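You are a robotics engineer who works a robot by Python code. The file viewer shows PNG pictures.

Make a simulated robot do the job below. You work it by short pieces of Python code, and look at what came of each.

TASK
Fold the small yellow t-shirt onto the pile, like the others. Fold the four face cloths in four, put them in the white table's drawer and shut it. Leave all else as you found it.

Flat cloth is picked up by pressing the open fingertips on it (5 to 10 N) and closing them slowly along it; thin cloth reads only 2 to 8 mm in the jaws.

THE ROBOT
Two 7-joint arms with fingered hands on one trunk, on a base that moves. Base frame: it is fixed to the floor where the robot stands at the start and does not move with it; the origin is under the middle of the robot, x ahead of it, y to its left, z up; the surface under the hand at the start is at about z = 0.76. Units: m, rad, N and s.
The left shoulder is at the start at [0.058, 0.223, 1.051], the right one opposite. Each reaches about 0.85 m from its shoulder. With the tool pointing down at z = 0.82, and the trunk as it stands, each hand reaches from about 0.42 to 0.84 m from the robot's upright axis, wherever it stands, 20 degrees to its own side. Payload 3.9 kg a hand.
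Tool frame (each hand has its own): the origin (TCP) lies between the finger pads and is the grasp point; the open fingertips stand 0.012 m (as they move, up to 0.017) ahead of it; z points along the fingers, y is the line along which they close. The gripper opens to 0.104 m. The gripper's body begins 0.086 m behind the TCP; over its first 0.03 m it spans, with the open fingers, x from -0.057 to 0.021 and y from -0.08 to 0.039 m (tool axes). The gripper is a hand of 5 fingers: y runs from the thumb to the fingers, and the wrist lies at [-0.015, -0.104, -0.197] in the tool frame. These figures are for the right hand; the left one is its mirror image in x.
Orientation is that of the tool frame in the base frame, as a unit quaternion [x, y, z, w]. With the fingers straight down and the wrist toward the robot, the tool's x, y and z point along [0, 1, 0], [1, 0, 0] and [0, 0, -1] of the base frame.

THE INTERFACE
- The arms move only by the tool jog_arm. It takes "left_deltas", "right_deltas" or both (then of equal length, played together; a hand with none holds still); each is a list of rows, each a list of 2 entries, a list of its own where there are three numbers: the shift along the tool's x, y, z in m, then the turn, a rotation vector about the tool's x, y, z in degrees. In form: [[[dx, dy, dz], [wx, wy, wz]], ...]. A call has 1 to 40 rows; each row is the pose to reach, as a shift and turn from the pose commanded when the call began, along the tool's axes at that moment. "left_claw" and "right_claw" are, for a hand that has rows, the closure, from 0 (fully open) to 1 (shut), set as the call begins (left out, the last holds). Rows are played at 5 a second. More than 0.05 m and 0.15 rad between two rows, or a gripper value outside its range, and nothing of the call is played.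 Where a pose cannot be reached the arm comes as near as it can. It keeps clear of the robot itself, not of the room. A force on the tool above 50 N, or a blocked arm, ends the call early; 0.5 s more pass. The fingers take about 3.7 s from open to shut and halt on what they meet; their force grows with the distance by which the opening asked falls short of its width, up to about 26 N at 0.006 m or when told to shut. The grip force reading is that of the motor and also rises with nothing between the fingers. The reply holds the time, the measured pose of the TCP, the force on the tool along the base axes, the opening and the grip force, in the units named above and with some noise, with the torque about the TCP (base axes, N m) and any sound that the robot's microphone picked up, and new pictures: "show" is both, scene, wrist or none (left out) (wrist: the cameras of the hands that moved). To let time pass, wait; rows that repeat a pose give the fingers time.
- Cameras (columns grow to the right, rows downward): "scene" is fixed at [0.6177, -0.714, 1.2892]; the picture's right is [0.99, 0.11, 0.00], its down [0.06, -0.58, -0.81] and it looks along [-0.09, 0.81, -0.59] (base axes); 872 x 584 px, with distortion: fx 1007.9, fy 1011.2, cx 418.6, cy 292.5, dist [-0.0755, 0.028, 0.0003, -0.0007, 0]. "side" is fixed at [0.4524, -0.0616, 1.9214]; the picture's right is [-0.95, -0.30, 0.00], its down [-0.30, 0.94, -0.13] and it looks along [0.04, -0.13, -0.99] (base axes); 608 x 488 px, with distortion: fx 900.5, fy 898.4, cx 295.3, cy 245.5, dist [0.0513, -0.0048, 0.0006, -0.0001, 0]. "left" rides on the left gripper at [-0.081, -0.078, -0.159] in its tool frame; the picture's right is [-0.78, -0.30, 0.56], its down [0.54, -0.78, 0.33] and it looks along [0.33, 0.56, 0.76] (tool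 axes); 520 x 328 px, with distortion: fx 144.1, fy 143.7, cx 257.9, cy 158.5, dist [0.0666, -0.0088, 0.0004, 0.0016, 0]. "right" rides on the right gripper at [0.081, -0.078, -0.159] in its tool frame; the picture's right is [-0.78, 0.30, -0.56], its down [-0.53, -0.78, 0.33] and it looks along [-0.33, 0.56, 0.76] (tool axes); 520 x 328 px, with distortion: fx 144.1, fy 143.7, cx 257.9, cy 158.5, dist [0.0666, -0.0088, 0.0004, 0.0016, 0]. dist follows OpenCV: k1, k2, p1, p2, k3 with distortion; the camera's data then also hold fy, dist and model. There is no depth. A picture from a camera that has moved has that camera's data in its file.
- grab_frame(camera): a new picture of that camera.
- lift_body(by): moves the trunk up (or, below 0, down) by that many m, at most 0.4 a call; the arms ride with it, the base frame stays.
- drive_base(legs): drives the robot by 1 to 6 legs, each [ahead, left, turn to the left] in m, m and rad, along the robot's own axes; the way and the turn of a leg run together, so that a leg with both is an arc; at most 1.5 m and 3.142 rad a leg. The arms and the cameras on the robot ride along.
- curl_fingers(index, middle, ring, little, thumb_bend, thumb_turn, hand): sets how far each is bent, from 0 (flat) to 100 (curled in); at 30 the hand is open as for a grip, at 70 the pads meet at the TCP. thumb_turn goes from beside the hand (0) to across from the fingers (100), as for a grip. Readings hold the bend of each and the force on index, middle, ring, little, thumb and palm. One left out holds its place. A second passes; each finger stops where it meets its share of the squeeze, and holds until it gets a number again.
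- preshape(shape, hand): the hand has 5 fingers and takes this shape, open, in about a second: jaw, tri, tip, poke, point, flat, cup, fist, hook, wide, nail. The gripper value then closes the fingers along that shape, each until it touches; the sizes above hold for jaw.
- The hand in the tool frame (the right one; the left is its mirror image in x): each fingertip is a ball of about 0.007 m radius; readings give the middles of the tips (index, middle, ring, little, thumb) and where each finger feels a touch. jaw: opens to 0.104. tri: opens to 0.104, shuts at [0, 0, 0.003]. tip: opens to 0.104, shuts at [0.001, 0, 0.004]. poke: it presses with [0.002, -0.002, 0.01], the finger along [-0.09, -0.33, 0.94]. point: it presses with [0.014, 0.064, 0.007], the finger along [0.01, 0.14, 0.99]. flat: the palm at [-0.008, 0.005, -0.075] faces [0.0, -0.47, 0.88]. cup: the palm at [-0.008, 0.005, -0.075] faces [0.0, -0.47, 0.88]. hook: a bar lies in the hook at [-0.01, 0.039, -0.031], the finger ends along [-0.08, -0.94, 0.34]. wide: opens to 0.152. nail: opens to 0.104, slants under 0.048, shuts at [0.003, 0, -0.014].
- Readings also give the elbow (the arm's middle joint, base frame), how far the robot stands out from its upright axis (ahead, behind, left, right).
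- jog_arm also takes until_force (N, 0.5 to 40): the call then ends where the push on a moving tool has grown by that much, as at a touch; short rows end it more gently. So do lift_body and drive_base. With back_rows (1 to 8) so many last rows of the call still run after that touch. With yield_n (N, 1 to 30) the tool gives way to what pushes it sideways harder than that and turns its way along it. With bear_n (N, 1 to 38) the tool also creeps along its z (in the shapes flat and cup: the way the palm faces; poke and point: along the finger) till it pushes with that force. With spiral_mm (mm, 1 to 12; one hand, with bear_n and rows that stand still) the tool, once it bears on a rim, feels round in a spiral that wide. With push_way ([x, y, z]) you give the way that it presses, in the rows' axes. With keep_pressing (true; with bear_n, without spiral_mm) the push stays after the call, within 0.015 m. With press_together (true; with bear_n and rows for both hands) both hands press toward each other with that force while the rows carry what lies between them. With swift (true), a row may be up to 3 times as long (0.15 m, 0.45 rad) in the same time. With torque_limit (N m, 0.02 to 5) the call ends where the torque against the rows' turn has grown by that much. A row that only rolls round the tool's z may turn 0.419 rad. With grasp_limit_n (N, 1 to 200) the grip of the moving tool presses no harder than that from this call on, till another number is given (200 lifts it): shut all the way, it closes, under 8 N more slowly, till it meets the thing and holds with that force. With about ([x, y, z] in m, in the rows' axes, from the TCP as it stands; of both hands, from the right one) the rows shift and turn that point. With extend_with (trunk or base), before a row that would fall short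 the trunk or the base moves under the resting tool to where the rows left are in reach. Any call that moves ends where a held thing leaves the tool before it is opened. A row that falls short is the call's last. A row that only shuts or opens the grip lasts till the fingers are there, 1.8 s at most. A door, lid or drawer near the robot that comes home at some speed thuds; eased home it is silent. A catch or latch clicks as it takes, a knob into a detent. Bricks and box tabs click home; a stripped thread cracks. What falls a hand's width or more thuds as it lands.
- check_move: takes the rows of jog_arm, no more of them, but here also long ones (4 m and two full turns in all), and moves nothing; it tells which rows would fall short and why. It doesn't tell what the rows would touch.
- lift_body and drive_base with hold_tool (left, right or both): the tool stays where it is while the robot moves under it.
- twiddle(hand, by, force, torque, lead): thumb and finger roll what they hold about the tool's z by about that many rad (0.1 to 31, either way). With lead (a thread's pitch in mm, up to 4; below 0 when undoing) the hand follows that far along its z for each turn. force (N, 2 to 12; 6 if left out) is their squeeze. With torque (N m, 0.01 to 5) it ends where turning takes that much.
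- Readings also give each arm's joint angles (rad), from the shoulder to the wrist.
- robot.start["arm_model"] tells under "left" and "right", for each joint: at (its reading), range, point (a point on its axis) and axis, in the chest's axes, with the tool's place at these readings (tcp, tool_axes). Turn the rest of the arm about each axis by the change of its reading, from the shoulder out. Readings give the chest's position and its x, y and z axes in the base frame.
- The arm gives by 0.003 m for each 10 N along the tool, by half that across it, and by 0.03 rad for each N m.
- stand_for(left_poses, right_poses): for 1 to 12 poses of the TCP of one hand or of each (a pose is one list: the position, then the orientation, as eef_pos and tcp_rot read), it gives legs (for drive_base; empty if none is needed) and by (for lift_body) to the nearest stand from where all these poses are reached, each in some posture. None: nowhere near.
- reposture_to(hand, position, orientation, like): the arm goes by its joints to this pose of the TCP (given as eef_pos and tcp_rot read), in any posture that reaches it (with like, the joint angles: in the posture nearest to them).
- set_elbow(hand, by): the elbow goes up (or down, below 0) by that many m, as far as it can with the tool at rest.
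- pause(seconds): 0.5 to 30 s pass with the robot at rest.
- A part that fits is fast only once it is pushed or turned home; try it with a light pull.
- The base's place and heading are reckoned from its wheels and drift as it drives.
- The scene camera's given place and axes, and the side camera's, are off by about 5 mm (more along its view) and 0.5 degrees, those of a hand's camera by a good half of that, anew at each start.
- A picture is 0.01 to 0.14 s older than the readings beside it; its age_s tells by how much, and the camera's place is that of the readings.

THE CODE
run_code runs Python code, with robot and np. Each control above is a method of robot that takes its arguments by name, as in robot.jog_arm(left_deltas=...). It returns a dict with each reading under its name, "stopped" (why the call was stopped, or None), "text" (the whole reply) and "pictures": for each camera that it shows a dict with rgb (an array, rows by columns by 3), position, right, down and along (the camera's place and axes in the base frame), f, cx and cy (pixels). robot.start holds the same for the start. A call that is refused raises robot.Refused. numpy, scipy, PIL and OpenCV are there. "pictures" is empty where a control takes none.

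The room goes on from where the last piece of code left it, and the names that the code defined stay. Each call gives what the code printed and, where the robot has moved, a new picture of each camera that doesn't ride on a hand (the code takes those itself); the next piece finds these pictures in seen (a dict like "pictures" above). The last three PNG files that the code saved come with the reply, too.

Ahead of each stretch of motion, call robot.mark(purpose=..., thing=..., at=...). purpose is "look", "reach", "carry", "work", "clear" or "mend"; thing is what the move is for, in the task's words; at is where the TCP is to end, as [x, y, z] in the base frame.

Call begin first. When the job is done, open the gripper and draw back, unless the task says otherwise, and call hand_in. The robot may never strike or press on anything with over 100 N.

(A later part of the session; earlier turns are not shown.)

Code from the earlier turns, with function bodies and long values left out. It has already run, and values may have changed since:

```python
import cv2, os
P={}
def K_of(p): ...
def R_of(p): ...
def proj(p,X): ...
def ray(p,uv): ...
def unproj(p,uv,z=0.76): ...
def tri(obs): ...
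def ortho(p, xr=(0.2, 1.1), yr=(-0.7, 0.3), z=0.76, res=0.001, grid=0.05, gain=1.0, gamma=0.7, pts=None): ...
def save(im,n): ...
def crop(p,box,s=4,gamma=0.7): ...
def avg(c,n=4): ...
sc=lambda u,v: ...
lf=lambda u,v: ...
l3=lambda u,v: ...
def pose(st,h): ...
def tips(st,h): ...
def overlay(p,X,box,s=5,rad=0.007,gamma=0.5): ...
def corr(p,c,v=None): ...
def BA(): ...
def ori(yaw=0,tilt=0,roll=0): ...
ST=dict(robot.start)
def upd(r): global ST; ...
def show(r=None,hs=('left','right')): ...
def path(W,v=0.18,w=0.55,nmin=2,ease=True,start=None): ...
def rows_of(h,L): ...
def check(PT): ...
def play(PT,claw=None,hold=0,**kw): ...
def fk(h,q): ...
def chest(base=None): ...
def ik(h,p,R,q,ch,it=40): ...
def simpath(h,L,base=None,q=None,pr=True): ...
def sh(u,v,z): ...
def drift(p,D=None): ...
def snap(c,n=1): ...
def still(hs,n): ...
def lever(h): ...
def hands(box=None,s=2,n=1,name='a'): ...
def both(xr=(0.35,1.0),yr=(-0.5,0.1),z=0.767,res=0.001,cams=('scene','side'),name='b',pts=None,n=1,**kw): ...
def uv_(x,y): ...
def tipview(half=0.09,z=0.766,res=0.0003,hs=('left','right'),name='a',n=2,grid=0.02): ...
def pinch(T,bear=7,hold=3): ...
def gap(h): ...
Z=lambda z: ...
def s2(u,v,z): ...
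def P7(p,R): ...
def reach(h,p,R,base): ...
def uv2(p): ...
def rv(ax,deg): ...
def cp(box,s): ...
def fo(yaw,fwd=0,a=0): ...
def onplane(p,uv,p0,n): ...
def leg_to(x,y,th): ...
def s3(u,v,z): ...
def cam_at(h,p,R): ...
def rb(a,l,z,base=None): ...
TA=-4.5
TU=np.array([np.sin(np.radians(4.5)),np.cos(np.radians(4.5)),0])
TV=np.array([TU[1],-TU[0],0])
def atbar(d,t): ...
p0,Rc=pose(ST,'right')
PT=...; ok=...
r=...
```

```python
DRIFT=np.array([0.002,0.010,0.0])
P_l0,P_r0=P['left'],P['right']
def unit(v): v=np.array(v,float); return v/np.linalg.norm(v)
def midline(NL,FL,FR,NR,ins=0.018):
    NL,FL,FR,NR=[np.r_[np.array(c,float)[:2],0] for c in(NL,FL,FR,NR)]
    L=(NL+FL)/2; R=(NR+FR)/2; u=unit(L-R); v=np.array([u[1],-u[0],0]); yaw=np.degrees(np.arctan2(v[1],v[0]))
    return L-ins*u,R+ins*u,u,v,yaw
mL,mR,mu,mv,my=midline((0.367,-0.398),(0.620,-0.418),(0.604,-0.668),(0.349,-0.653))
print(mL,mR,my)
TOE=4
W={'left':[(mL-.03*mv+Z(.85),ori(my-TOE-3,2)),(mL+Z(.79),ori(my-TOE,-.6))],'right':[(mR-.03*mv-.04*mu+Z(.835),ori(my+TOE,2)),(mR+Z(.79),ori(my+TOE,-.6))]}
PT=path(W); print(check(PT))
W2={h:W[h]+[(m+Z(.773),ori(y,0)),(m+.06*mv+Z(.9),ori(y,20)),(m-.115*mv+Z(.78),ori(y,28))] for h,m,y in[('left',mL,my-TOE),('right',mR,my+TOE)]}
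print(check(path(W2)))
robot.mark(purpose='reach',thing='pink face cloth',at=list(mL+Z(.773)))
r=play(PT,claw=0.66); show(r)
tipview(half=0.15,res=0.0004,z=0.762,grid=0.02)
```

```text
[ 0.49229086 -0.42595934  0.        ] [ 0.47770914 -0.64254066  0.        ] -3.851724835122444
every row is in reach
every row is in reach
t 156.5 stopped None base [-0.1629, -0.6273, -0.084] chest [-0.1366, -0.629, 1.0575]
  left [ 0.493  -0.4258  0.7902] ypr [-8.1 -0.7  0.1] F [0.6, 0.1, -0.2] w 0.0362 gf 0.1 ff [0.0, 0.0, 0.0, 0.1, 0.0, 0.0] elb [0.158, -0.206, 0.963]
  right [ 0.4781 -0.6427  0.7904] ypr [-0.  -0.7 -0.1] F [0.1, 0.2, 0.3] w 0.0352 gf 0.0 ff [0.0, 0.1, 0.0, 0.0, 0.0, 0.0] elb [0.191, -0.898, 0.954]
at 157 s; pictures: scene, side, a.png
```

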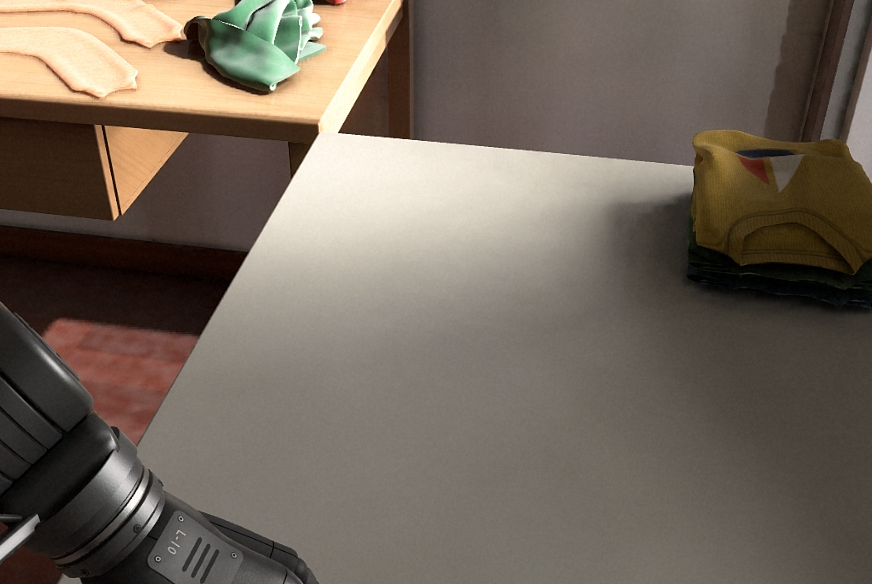

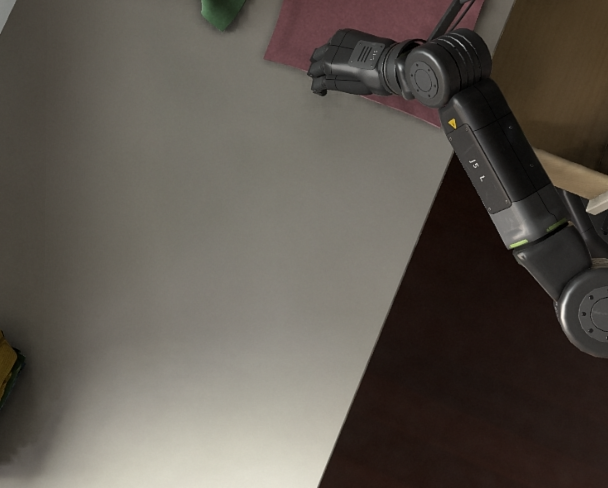

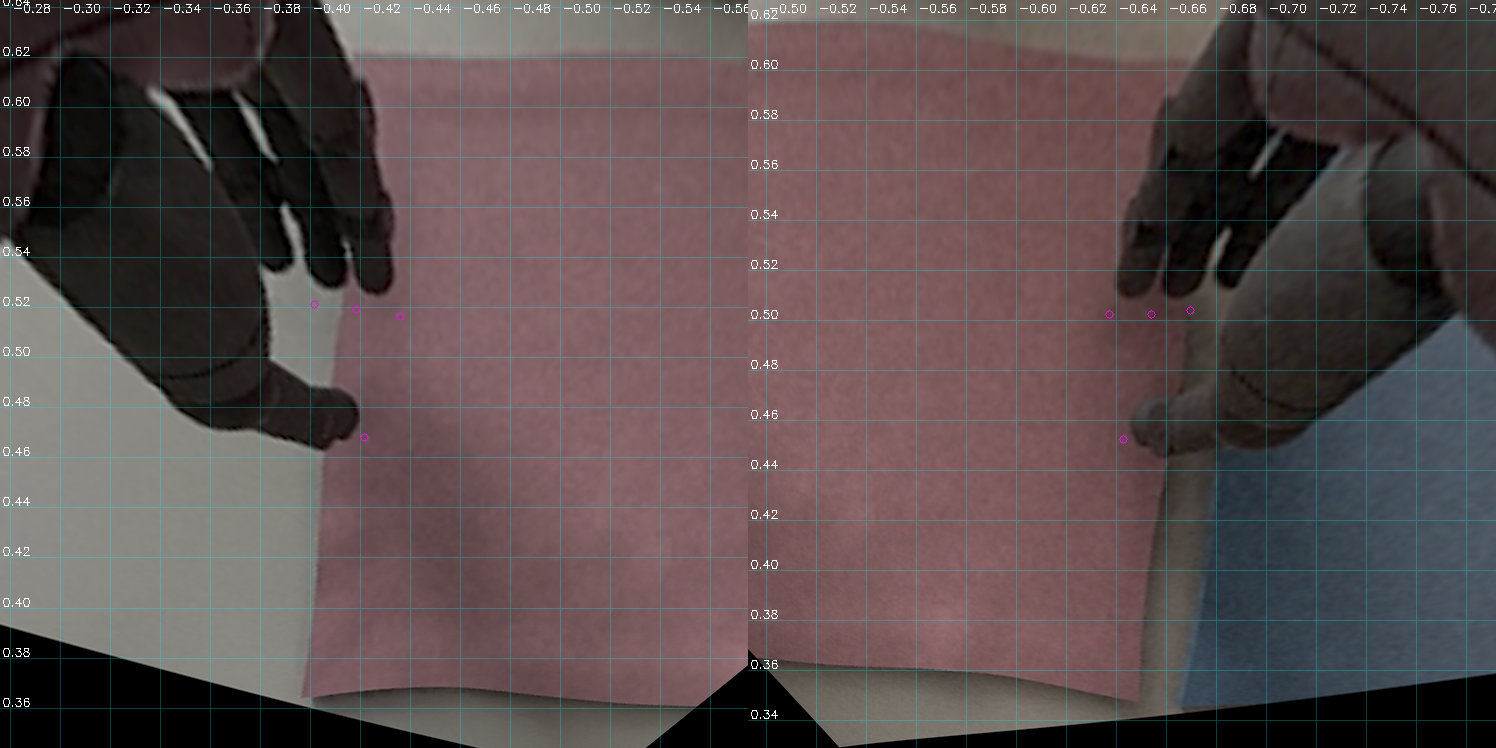

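```python
mR=mR+[-0.001,-0.002,0]
pinch({'left':(mL+Z(.7745),ori(my-TOE,-.6)),'right':(mR+Z(.7745),ori(my+TOE,-.6))}); print(gap('left'),gap('right'))
HM=[('left',mL,my-TOE),('right',mR,my+TOE)]
if min(gap('left'),gap('right'))>0.004:
    robot.mark(purpose='work',thing='pink face cloth',at=list(mL-.115*mv+Z(.78)))
    W={h:[(m+Z(.81),ori(y,2)),(m+.012*mv+Z(.865),ori(y,8)),(m+.045*mv+Z(.90),ori(y,14))] for h,m,y in HM}
    r=play(path(W,v=0.1)); show(r); print(gap('left'),gap('right'))
hands(n=1)
```

```text
t 158.5 stopped None base [-0.1629, -0.6272, -0.084] chest [-0.1385, -0.629, 1.0575]
  left [ 0.493  -0.4259  0.774 ] ypr [-7.5 -0.2 -0.1] F [0.6, 1.0, 8.8] w 0.0328 gf 0.2 ff [0.0, 0.0, 0.0, 0.1, 0.1, 0.0] elb [0.156, -0.207, 0.954]
  right [ 0.4771 -0.6431  0.7742] ypr [ 0.2 -0.1  0.1] F [0.8, 1.4, 7.3] w 0.0368 gf 0.0 ff [0.0, 0.0, 0.0, 0.0, 0.0, 0.0] elb [0.188, -0.899, 0.944]
[array([-0.003,  0.001, -0.   ]), array([-0.008,  0.004, -0.001])]
t 162.4 stopped None base [-0.1629, -0.6273, -0.084] chest [-0.1385, -0.6293, 1.0576]
  left [ 0.4921 -0.427   0.7742] ypr [-7.5 -0.5 -0.2] F [-0.4, -1.3, 7.5] w 0.0 gf 25.8 ff [0.0, 0.0, 0.1, 0.1, 0.1, 0.0] elb [0.157, -0.207, 0.955]
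  right [ 0.4766 -0.6432  0.7752] ypr [ 0.2 -0.2  0.1] F [-0.3, 1.3, 5.5] w 0.0 gf 26.1 ff [0.0, 0.0, 0.0, 0.0, 0.0, 0.1] elb [0.188, -0.899, 0.944]
0.012 0.0165
t 164.7 stopped None base [-0.1629, -0.6273, -0.084] chest [-0.1362, -0.6289, 1.0568]
  left [ 0.5364 -0.4289  0.895 ] ypr [-8.2 14.   0.4] F [0.4, -2.3, 0.0] w 0.0 gf 25.4 ff [0.1, 0.0, 0.0, 0.0, 0.1, 0.0] elb [0.165, -0.204, 0.987]
  right [ 0.5215 -0.6477  0.8957] ypr [ 0.6 13.6 -0.3] F [0.1, 2.5, 0.0] w 0.0 gf 26.0 ff [0.0, 0.0, 0.0, 0.0, 0.0, 0.0] elb [0.2, -0.905, 0.993]
0.0118 0.0154
at 166 s; pictures: scene, side, a.png
```

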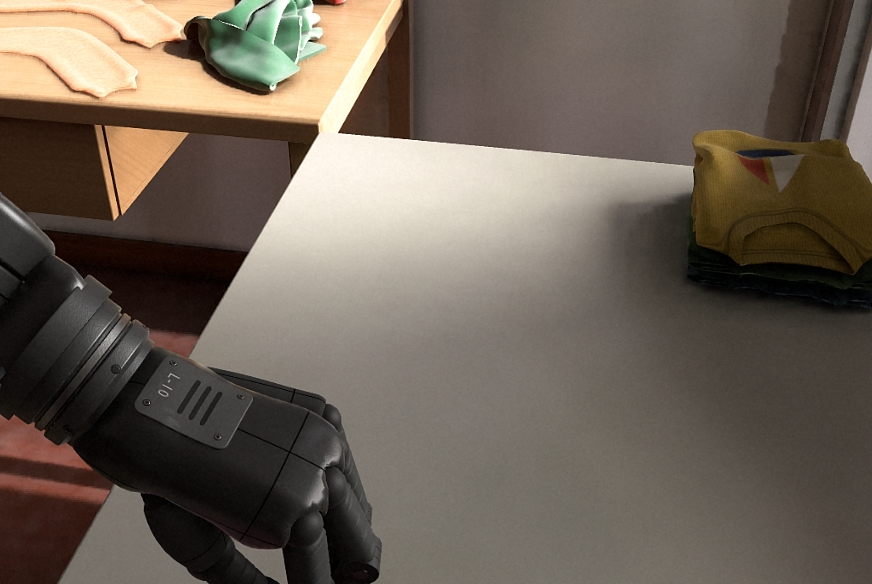

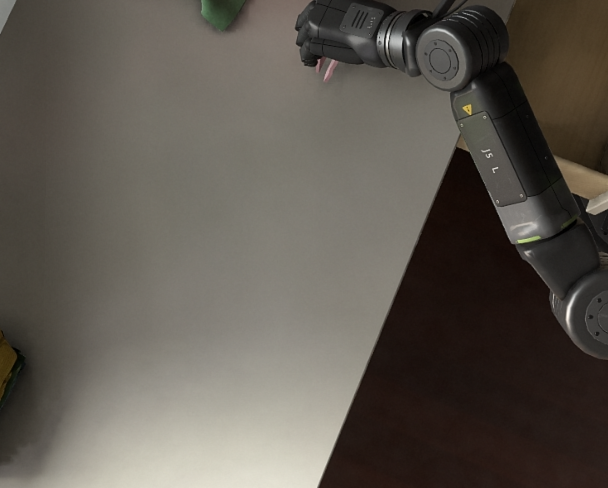

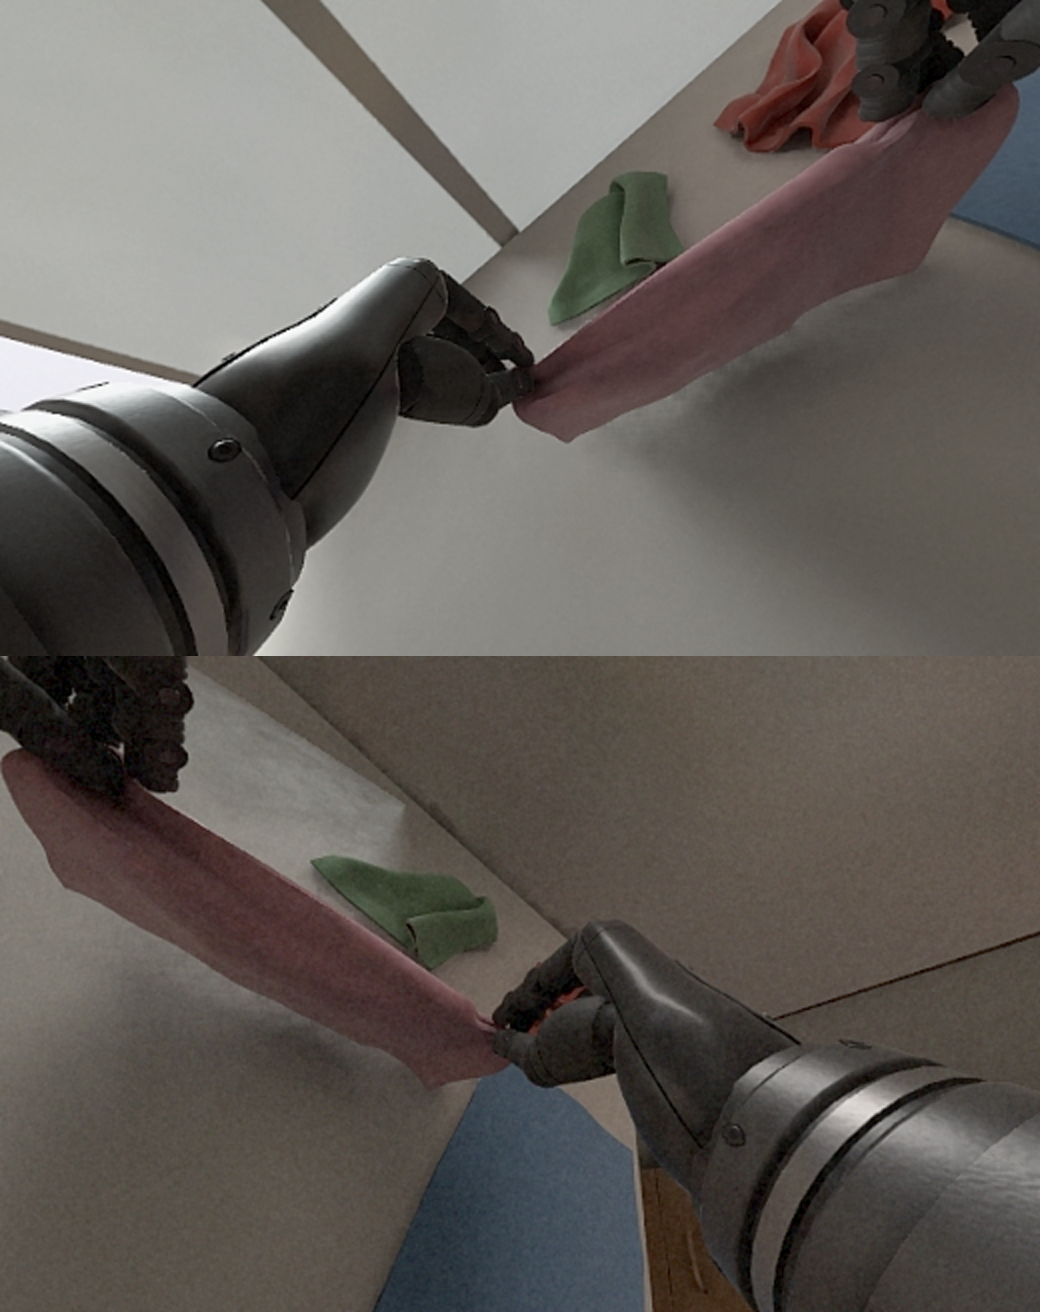

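```python
HM=[('left',mL-.002*mu,my-TOE),('right',mR+.002*mu,my+TOE)]
W={h:[(m+.018*mv+Z(.868),ori(y,20)),(m-.035*mv+Z(.835),ori(y,26)),(m-.085*mv+Z(.80),ori(y,30)),(m-.118*mv+Z(.779),ori(y,32))] for h,m,y in HM}
PT=path(W,v=0.09); print(check(PT))
r=play(PT); show(r)
hands(n=1)
```

```text
every row is in reach
t 169.4 stopped None base [-0.1629, -0.6273, -0.084] chest [-0.1384, -0.6289, 1.0572]
  left [ 0.3749 -0.4207  0.7803] ypr [-7.4 31.8 -0.2] F [1.1, -0.1, 2.7] w 0.0 gf 25.6 ff [0.0, 0.0, 0.0, 0.0, 0.0, 0.1] elb [0.029, -0.124, 0.936]
  right [ 0.3597 -0.6342  0.7796] ypr [-0.4 32.1  0.4] F [0.8, 0.4, 1.9] w 0.0 gf 25.8 ff [0.0, 0.0, 0.0, 0.0, 0.1, 0.0] elb [0.144, -0.952, 0.881]
at 169 s; pictures: scene, side, a.png
```

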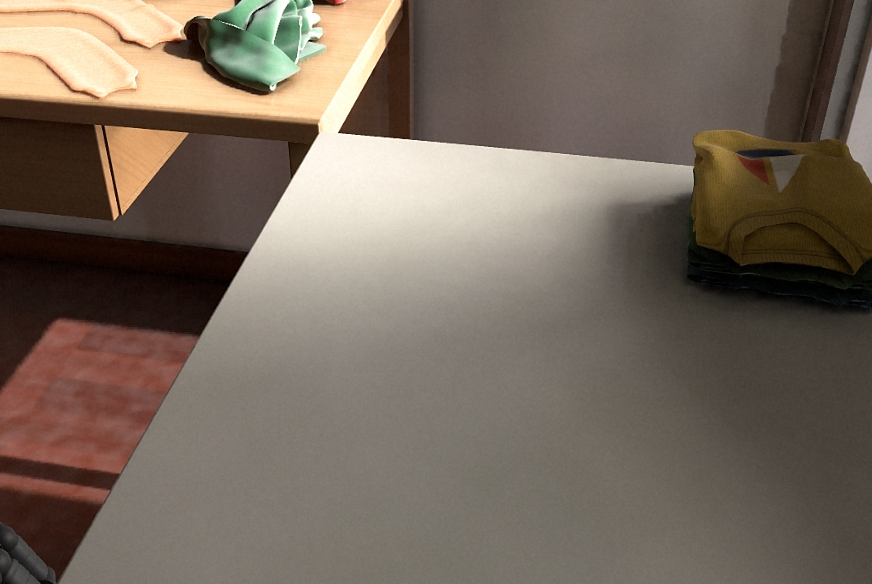

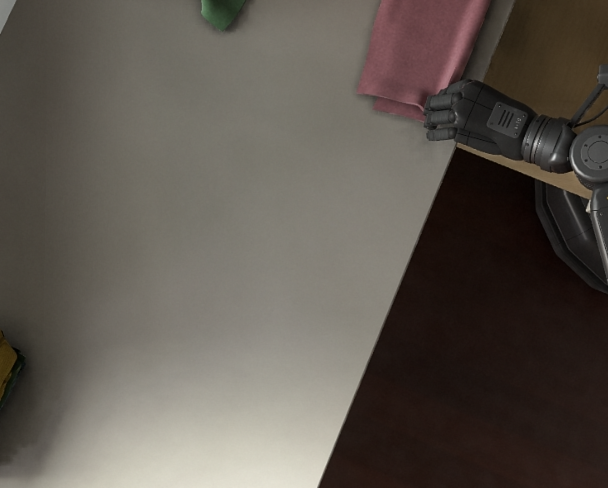

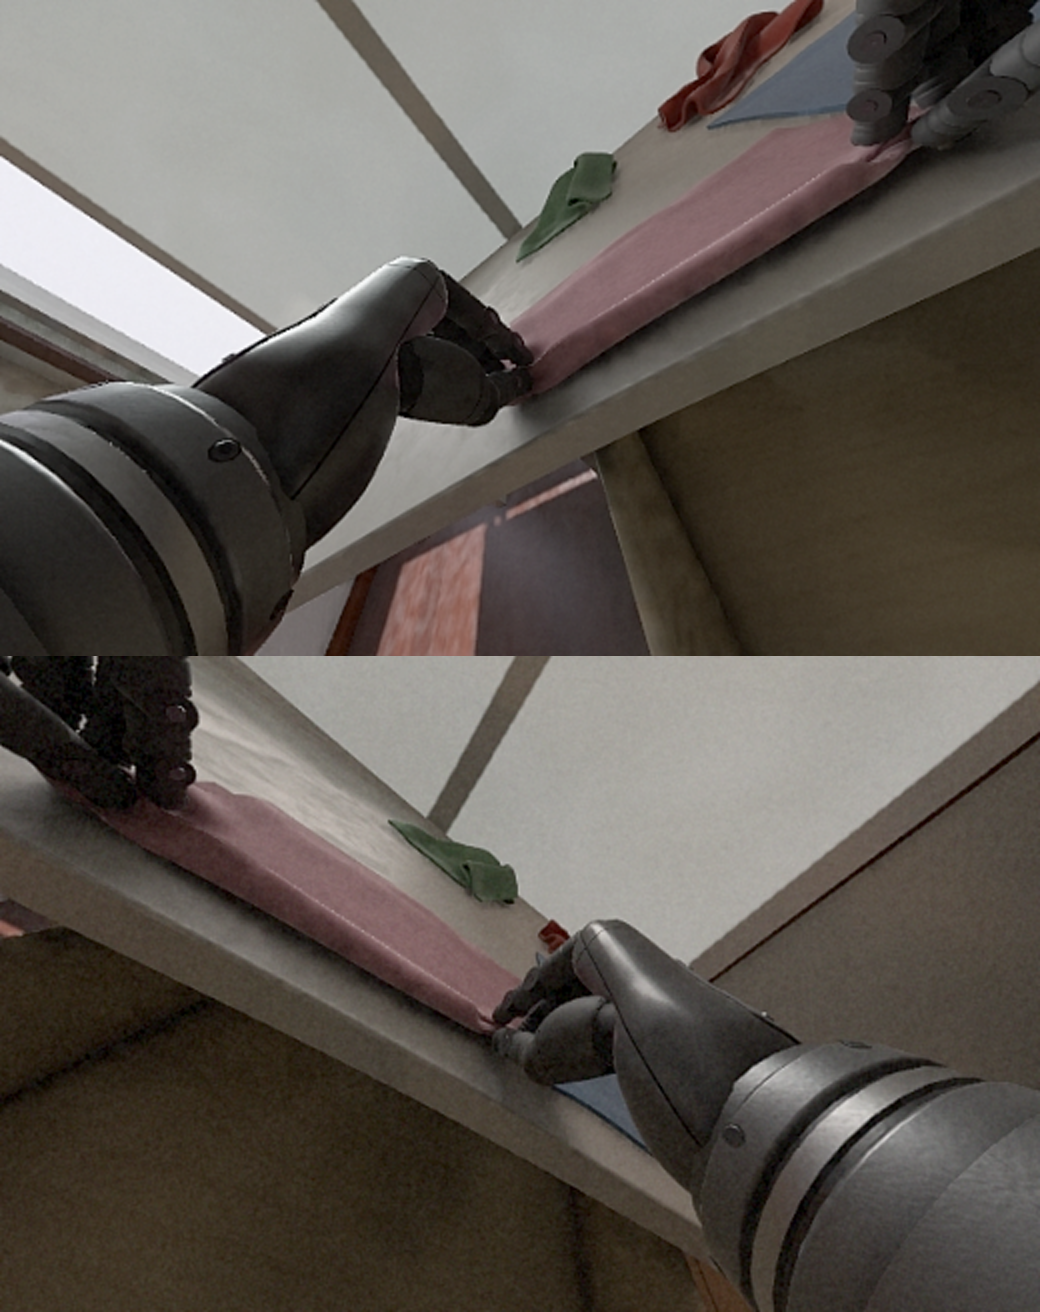

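```python
robot.mark(purpose='clear',thing='pink face cloth',at=list(mL-.1*mv+Z(.87)))
W={h:[(m-.122*mv+Z(.788),ori(y,29))] for h,m,y in HM}
r=play(path(W,nmin=4,ease=False),claw=0.74)
W={'left':[(mL-.128*mv+Z(.81),ori(my-TOE,24)),(mL-.07*mv-.02*mu+Z(.865),ori(my-30,8))],'right':[(mR-.128*mv+Z(.81),ori(my+TOE,24)),(mR-.12*mv+.02*mu+Z(.865),ori(my+30,8))]}
PT=path(W,v=0.12); print(check(PT))
r=play(PT,claw=0.66); show(r)
hands(n=1)
both(xr=(0.3,0.54),yr=(-0.7,-0.36),z=0.766,res=0.0006,cams=('left','right','side'),grid=0.02,n=2)
```

```text
every row is in reach
t 173.5 stopped None base [-0.1629, -0.6273, -0.084] chest [-0.1371, -0.629, 1.0569]
  left [ 0.4217 -0.441   0.8645] ypr [-33.6   8.2  -0.1] F [0.3, 0.2, -0.1] w 0.0356 gf 0.1 ff [0.0, 0.0, 0.0, 0.1, 0.0, 0.0] elb [0.106, -0.149, 0.99]
  right [ 0.3586 -0.6179  0.8644] ypr [25.6  8.4  0.3] F [0.1, 0.0, 0.3] w 0.0356 gf 0.1 ff [0.0, 0.0, 0.1, 0.0, 0.0, 0.0] elb [0.173, -0.971, 0.955]
at 174 s; pictures: scene, side, a.png, b.png
```

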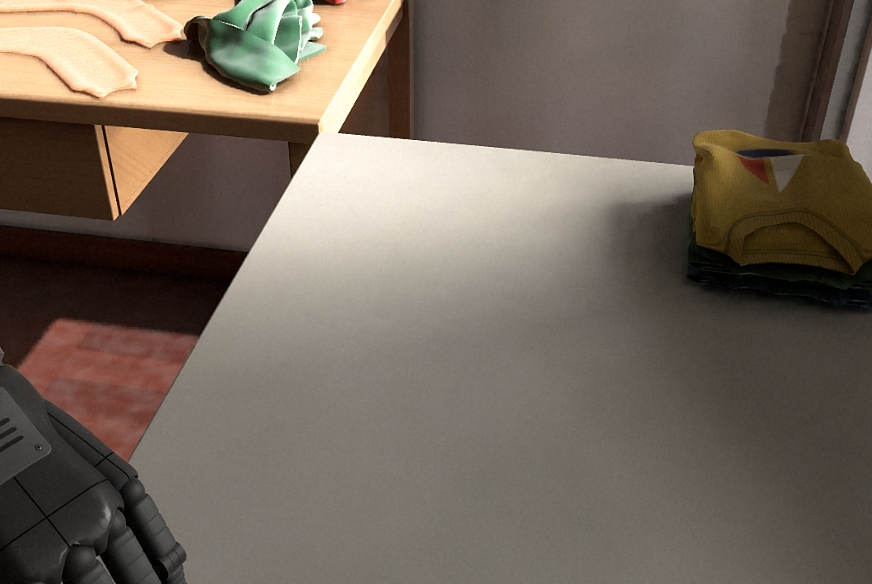

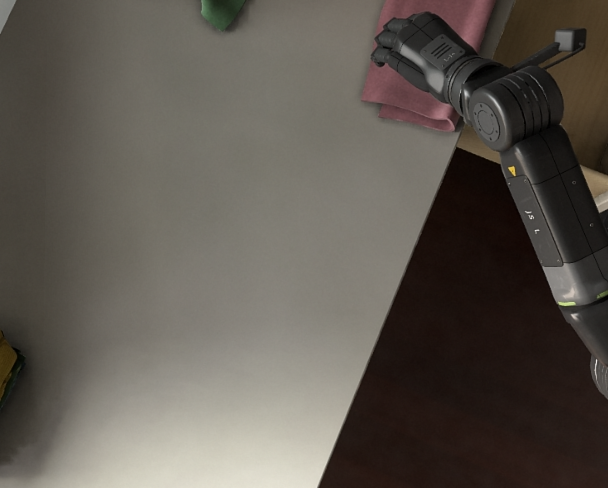

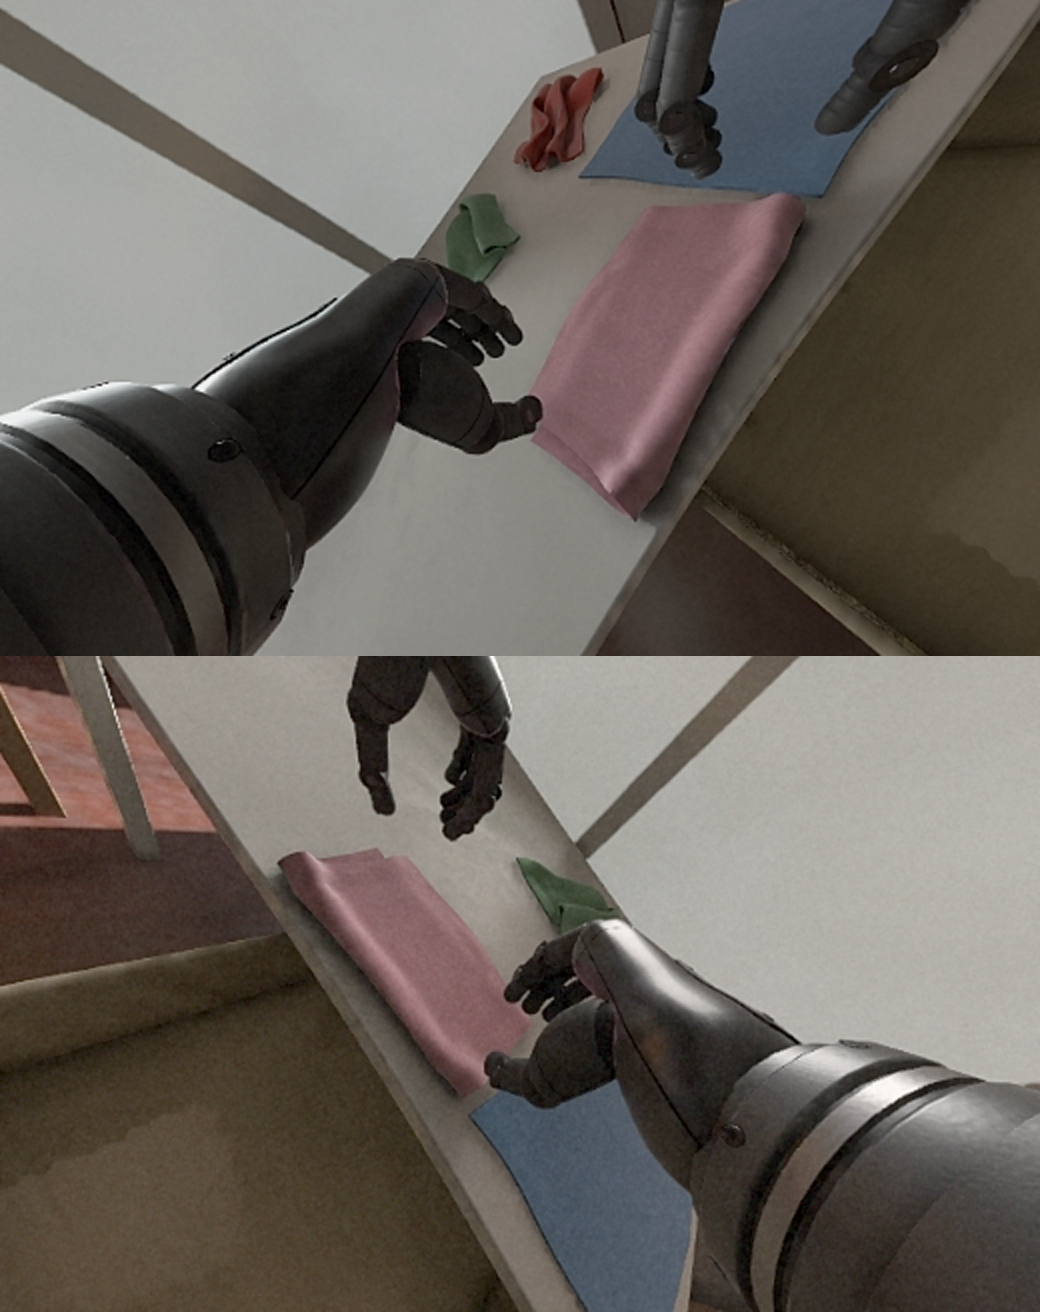

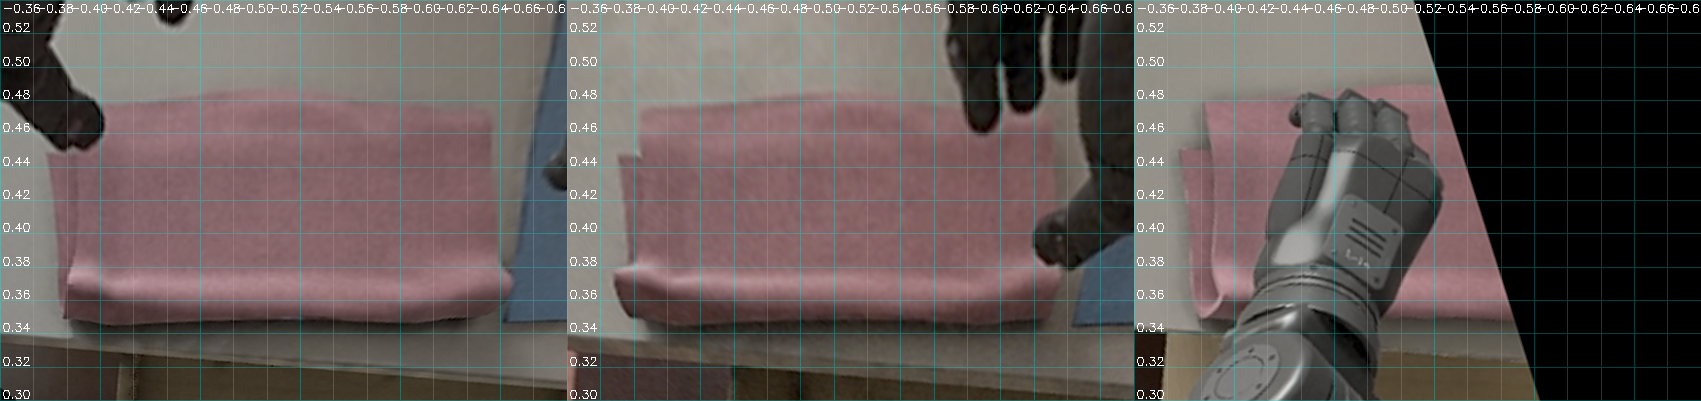

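```python
P_l1,P_r1=P['left'],P['right']
def enh(p,box,s=3,g=2.6):
    im=p['rgb'][box[1]:box[3],box[0]:box[2]].astype(float); im=cv2.GaussianBlur(im,(0,0),0.7)
    return cv2.resize(np.clip(im*g,0,255).astype(np.uint8),None,fx=s,fy=s,interpolation=cv2.INTER_CUBIC)
save(np.hstack([enh(P_l1,(320,0,520,328)),enh(P_r1,(0,0,260,328))]),'a')
save(np.hstack([enh(P_l0,(300,108,520,328)),enh(P_r0,(0,108,260,328))]),'b')
```

```text
at 174 s; pictures: a.png, b.png
```

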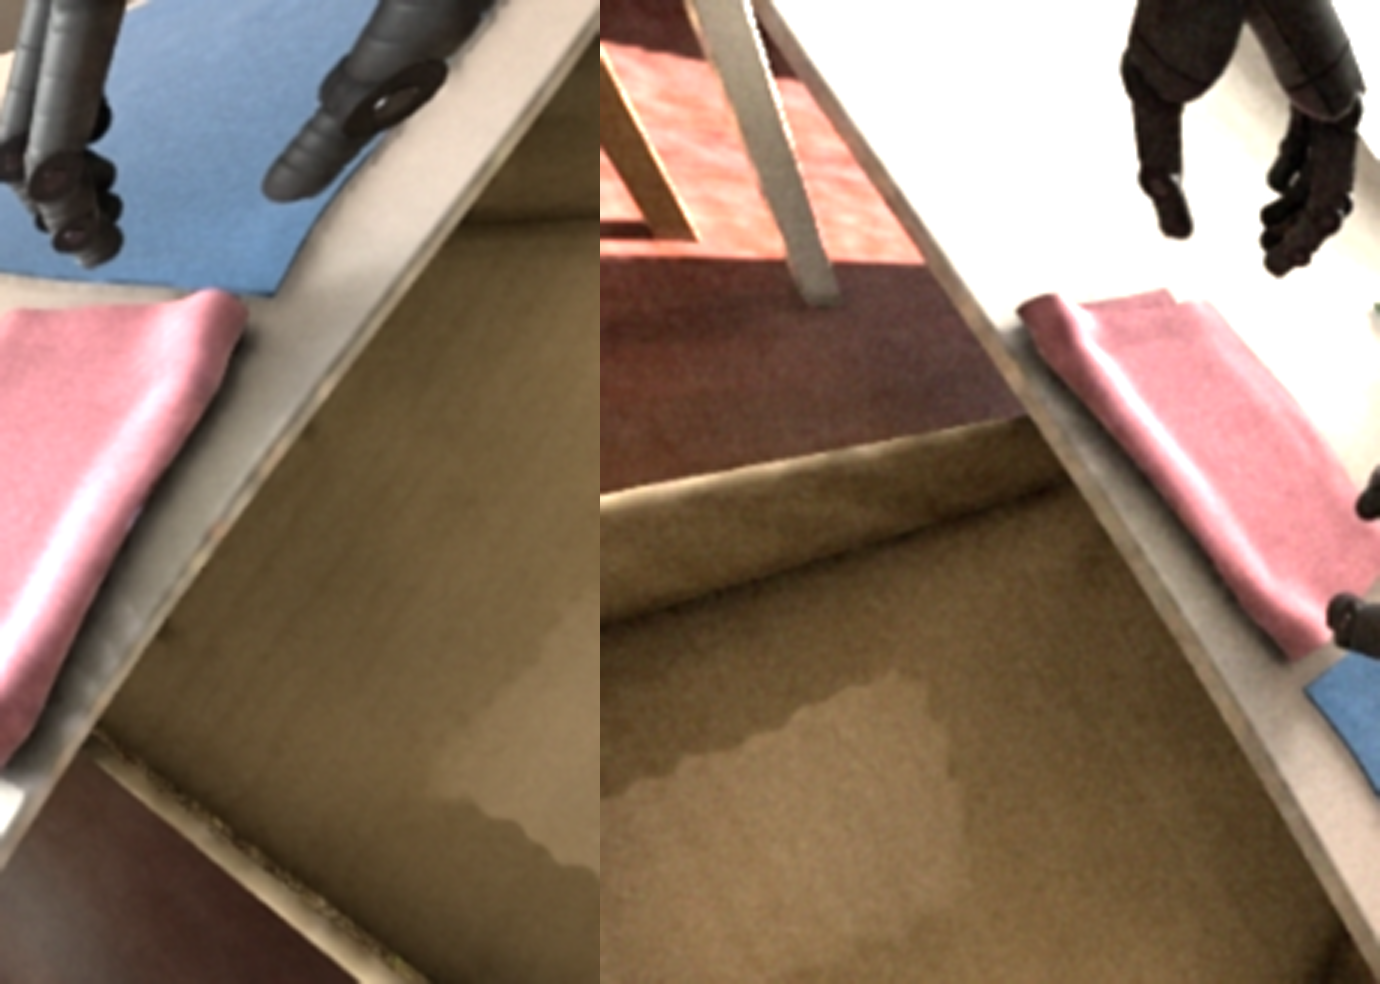

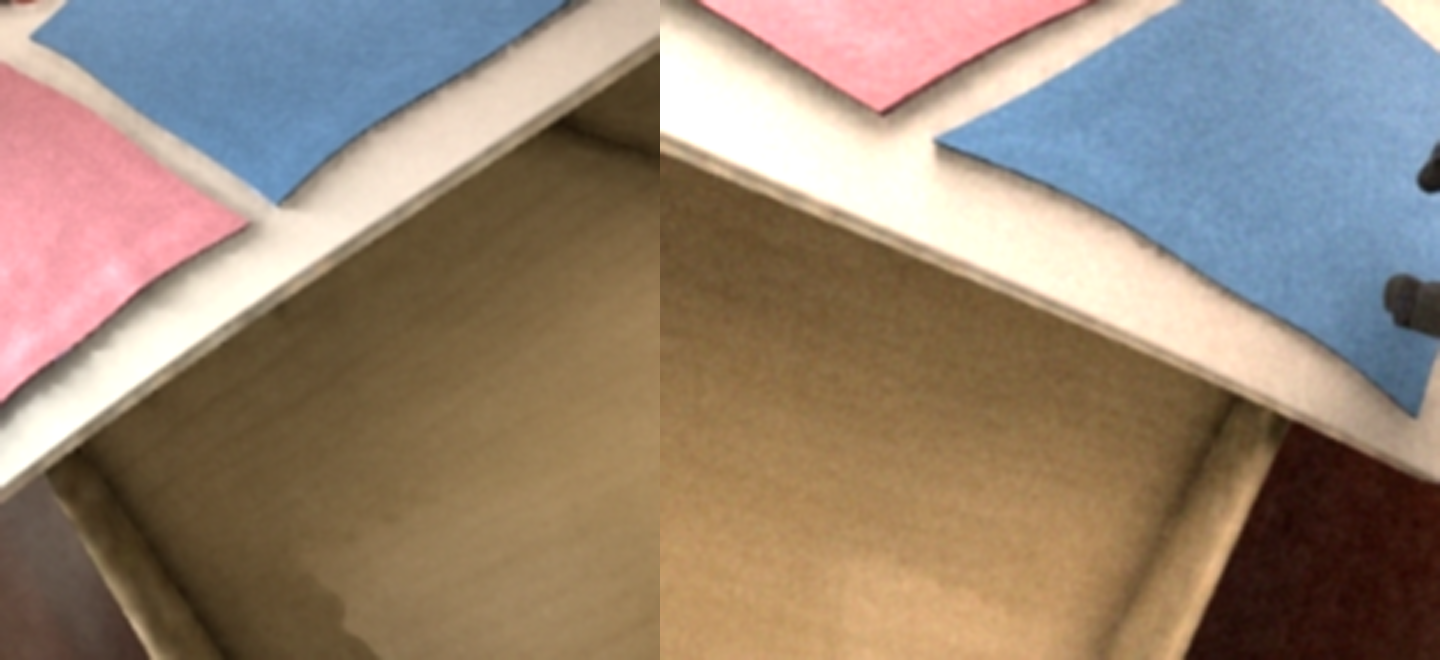

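```python
D0=np.array([0.296,-0.6445,0])   # bar when shut
def dw(u,v,z): return D0+u*TU+v*TV+[0,0,z]
def line_uz(obs):
    A=[];b=[]
    for p,uv in obs:
        d=ray(p,uv)[0]; o=p['position']-D0; d2=unit([d@TU,d[2]]); n=np.array([-d2[1],d2[0]]); A.append(n); b.append(n@[o@TU,o[2]])
    s=np.linalg.lstsq(np.array(A),np.array(b),rcond=None)[0]; return s.round(4),(np.array(A)@s-b).round(4)
l1=cp((320,0),3); r1=cp((-200,0),3); l0=cp((300,108),3); r0=cp((-220,108),3)
print('L top outer',line_uz([(P_l1,l1(82,752)),(P_l1,l1(362,982)),(P_r1,r1(602,494)),(P_r1,r1(1025,413)),(P_l0,l0(47,472)),(P_l0,l0(150,658))]))
print('L floor',line_uz([(P_r1,r1(602,632)),(P_r1,r1(1065,482)),(P_l0,l0(82,452)),(P_l0,l0(222,658)),(P_l1,l1(100,728)),(P_l1,l1(430,980))]))
print('R floor',line_uz([(P_l1,l1(468,222)),(P_l1,l1(598,215)),(P_l0,l0(565,122)),(P_l0,l0(658,155)),(P_r0,r0(1235,398)),(P_r0,r0(1102,658))]))
for z in(0.69,0.71): print('R top outer',((unproj(P_r0,[r0(1290,422),r0(1183,658)],z)-D0)@TU).round(3))
print('table edge v',(np.array([[0.329,-0.525,0],[0.315,-0.632,0],[0.29,-0.938,0]])-D0)@TV)
YLf,YRf=-3-88,-3+88
def fo2(yaw,fwd=0,a=0): return rv(TV,a)*rv(TU,-fwd)*ori(yaw)
gl=np.array([0.449,-0.513,0]); gr=np.array([0.356,-0.509,0])
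W={'left':[(gl+[0,.01,.83],fo2(YLf+15)),(gl+Z(.795),fo2(YLf))],'right':[(gr+[-.01,-.02,.83],fo2(YRf-15)),(gr+Z(.795),fo2(YRf))]}
print(check(path(W)))
for vR_ in (-0.165,):
  W2={h:W[h]+[(g+Z(.775),fo2(y)),(g+Z(.90),fo2(y)),(dw(.16,v,.88),fo2(y)),(dw(.18,v,.75),fo2(y)),(dw(.055,v,.63),fo2(y,0,15))] for h,g,y,v in[('left',gl,YLf,vR_+.093),('right',gr,YRf,vR_)]}
  print(check(path(W2)))
```

```text
L top outer (array([0.2197, 0.7102]), array([-0.0007, -0.0004, -0.0005, -0.0006,  0.0035, -0.0014]))
L floor (array([0.2112, 0.6028]), array([ 0.0017, -0.0005, -0.0006, -0.0014,  0.0007,  0.0001]))
R floor (array([-0.207 ,  0.6119]), array([-0.0011, -0.0003,  0.0021,  0.0002, -0.0025,  0.0015]))
R top outer [-0.224 -0.223]
R top outer [-0.217 -0.216]
table edge v [0.02352241 0.01796069 0.01704624]
every row is in reach
every row is in reach
at 174 s; pictures: scene, side
```

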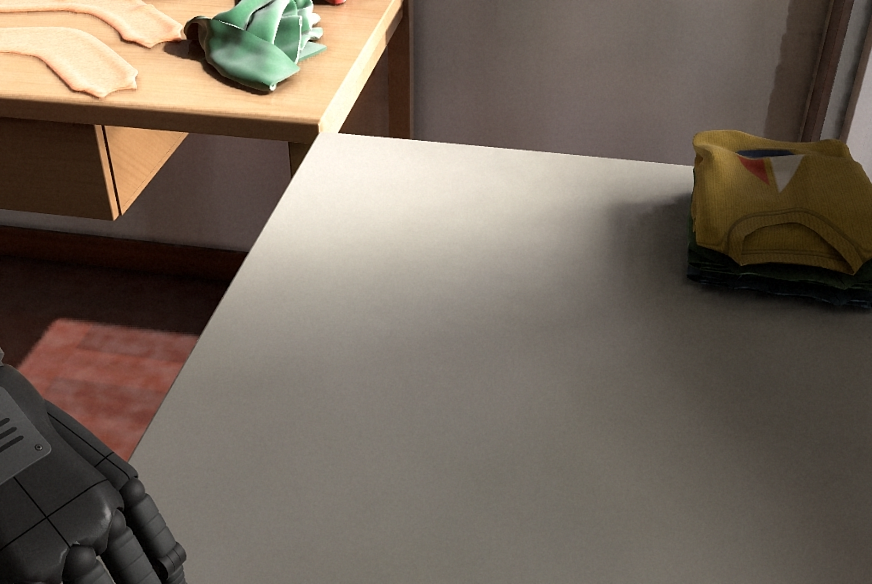

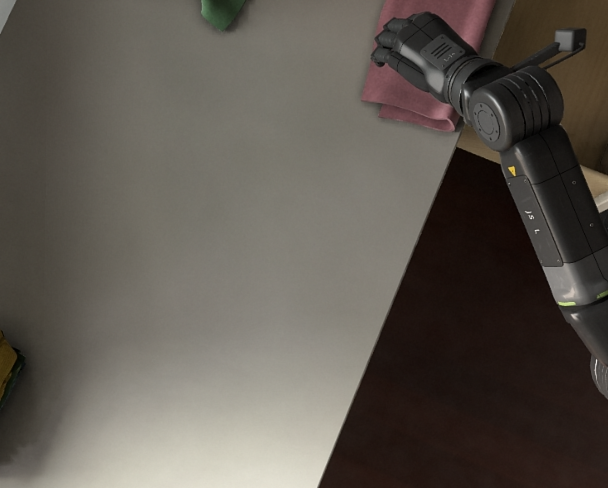

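```python
robot.mark(purpose='reach',thing='pink face cloth',at=list(gl+Z(.774)))
r=play(path(W,v=0.15,w=0.6),claw=0.67); show(r)
tipview(half=0.15,res=0.0004,z=0.766,grid=0.02)
```

```text
t 176.9 stopped None base [-0.1629, -0.6273, -0.084] chest [-0.1361, -0.6289, 1.0565]
  left [ 0.449  -0.5124  0.7944] ypr [-90.9   0.2  -0.1] F [0.2, 0.4, -0.4] w 0.0348 gf 0.0 ff [0.1, 0.0, 0.0, 0.0, 0.0, 0.0] elb [0.198, -0.265, 0.96]
  right [ 0.3555 -0.5085  0.795 ] ypr [85.3 -0.3 -0.1] F [0.1, 0.2, 0.3] w 0.0352 gf 0.0 ff [0.0, 0.0, 0.0, 0.1, 0.0, 0.0] elb [0.194, -0.865, 0.952]
at 177 s; pictures: scene, side, a.png
```

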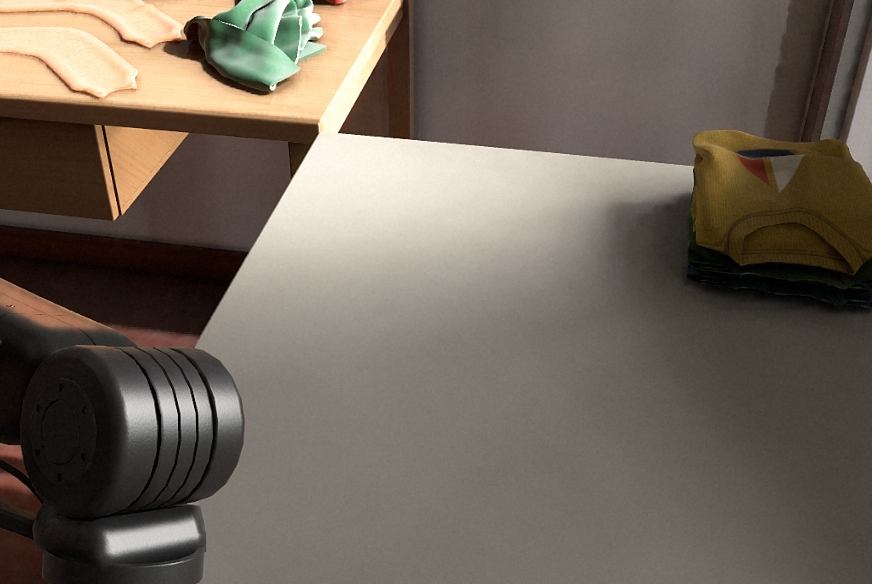

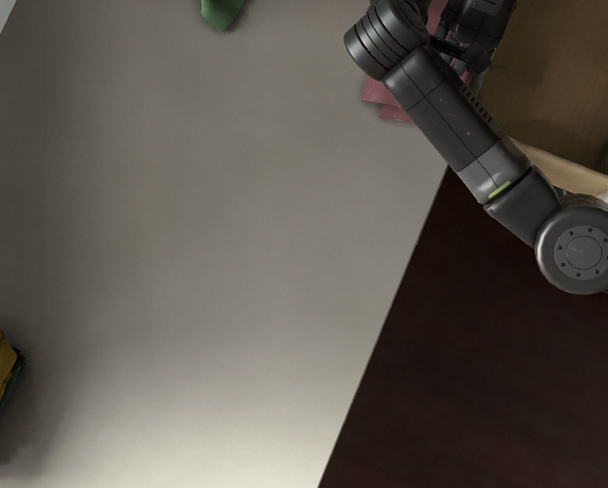

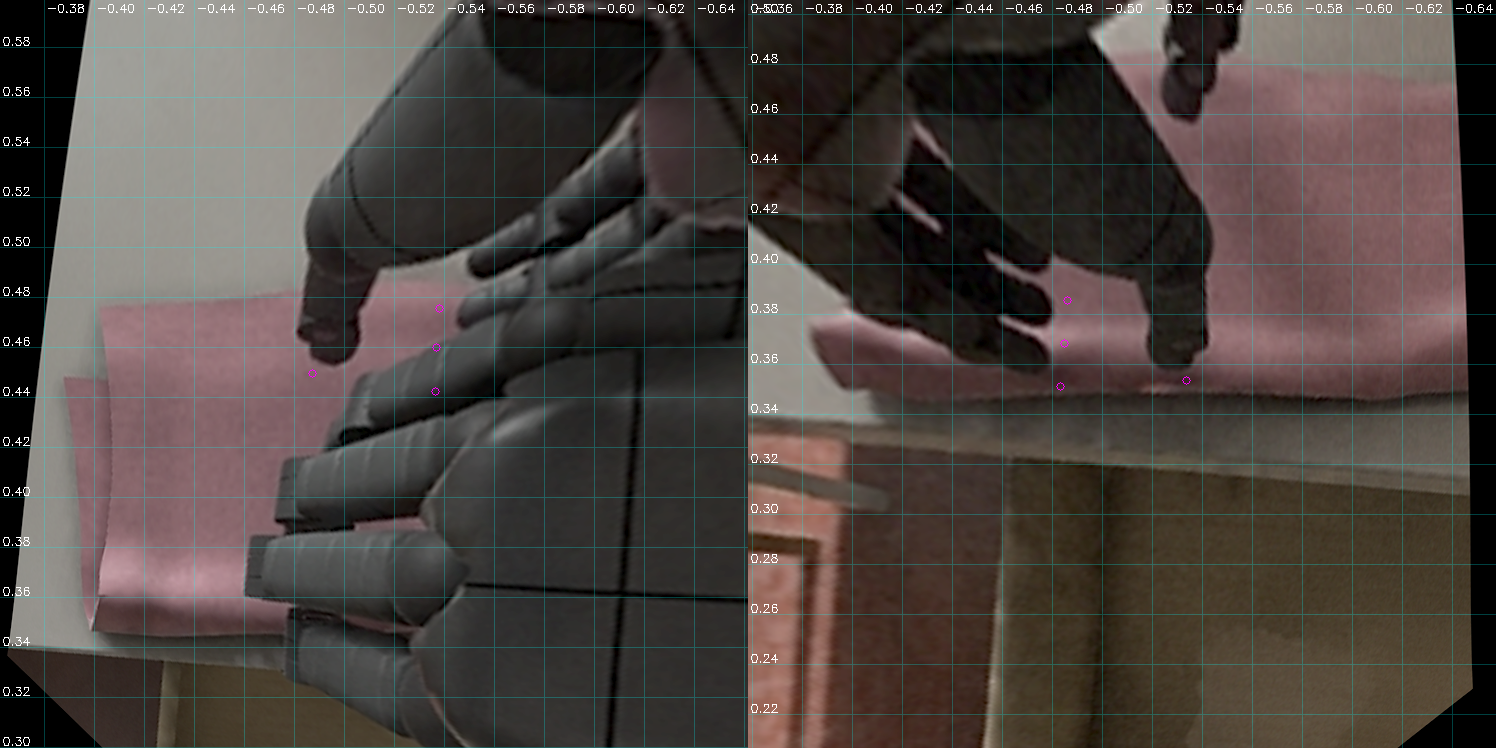

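```python
gl=gl+[0.002,0,0]; gr=gr+[0.003,-0.001,0]
pinch({'left':(gl+Z(.777),ori(YLf,-.6)),'right':(gr+Z(.777),ori(YRf,-.6))}); print(gap('left'),gap('right'))
if min(gap('left'),gap('right'))>0.004:
    robot.mark(purpose='work',thing='pink face cloth',at=list(dw(.055,-.07,.63)))
    gl2=gl-[0.001,0,0]; gr2=gr+[0.001,0,0]
    W={h:[(g+Z(.82),ori(y)),(g+Z(.895)-.01*TV,ori(y))] for h,g,y in[('left',gl2,YLf),('right',gr2,YRf)]}
    r=play(path(W,v=0.1)); show(r); print(gap('left'),gap('right'))
hands(n=1)
```

```text
t 178.9 stopped None base [-0.1629, -0.6272, -0.084] chest [-0.1388, -0.6292, 1.0566]
  left [ 0.4501 -0.5139  0.7759] ypr [-91.   -0.5  -0. ] F [-2.6, 1.4, 9.2] w 0.034 gf 0.1 ff [0.1, 0.1, 0.0, 0.1, 0.0, 0.0] elb [0.199, -0.272, 0.952]
  right [ 0.3583 -0.5093  0.7771] ypr [85.  -0.2  0.1] F [-1.7, -0.8, 8.4] w 0.0308 gf 0.1 ff [0.1, 0.0, 0.0, 0.1, 0.1, 0.0] elb [0.191, -0.861, 0.943]
[array([-0.008,  0.016, -0.   ]), array([0.005, 0.004, 0.001])]
t 182.8 stopped None base [-0.1629, -0.6273, -0.084] chest [-0.1376, -0.6292, 1.0566]
  left [ 0.4503 -0.5142  0.777 ] ypr [-91.1  -0.7  -0. ] F [-2.0, -1.4, 6.4] w 0.0 gf 25.6 ff [0.0, 0.0, 0.0, 0.0, 0.0, 0.1] elb [0.199, -0.271, 0.953]
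  right [ 0.36   -0.5087  0.7782] ypr [85.  -0.3 -0.1] F [2.4, 1.8, 6.9] w 0.0 gf 26.4 ff [0.0, 0.0, 0.0, 0.1, 0.0, 0.0] elb [0.191, -0.861, 0.944]
0.015 0.0136
t 185.2 stopped None base [-0.1629, -0.6273, -0.084] chest [-0.1362, -0.6289, 1.057]
  left [ 0.4398 -0.5119  0.8913] ypr [-91.1  -0.1  -0.1] F [-1.0, -0.6, 0.1] w 0.0 gf 26.1 ff [0.0, 0.0, 0.0, 0.0, 0.0, 0.0] elb [0.206, -0.26, 1.002]
  right [ 0.35   -0.5101  0.8916] ypr [84.8 -0.1  0.3] F [1.4, 0.7, 0.0] w 0.0 gf 25.2 ff [0.1, 0.0, 0.1, 0.1, 0.1, 0.0] elb [0.205, -0.865, 1.001]
0.015 0.0128
at 186 s; pictures: scene, side, a.png
```

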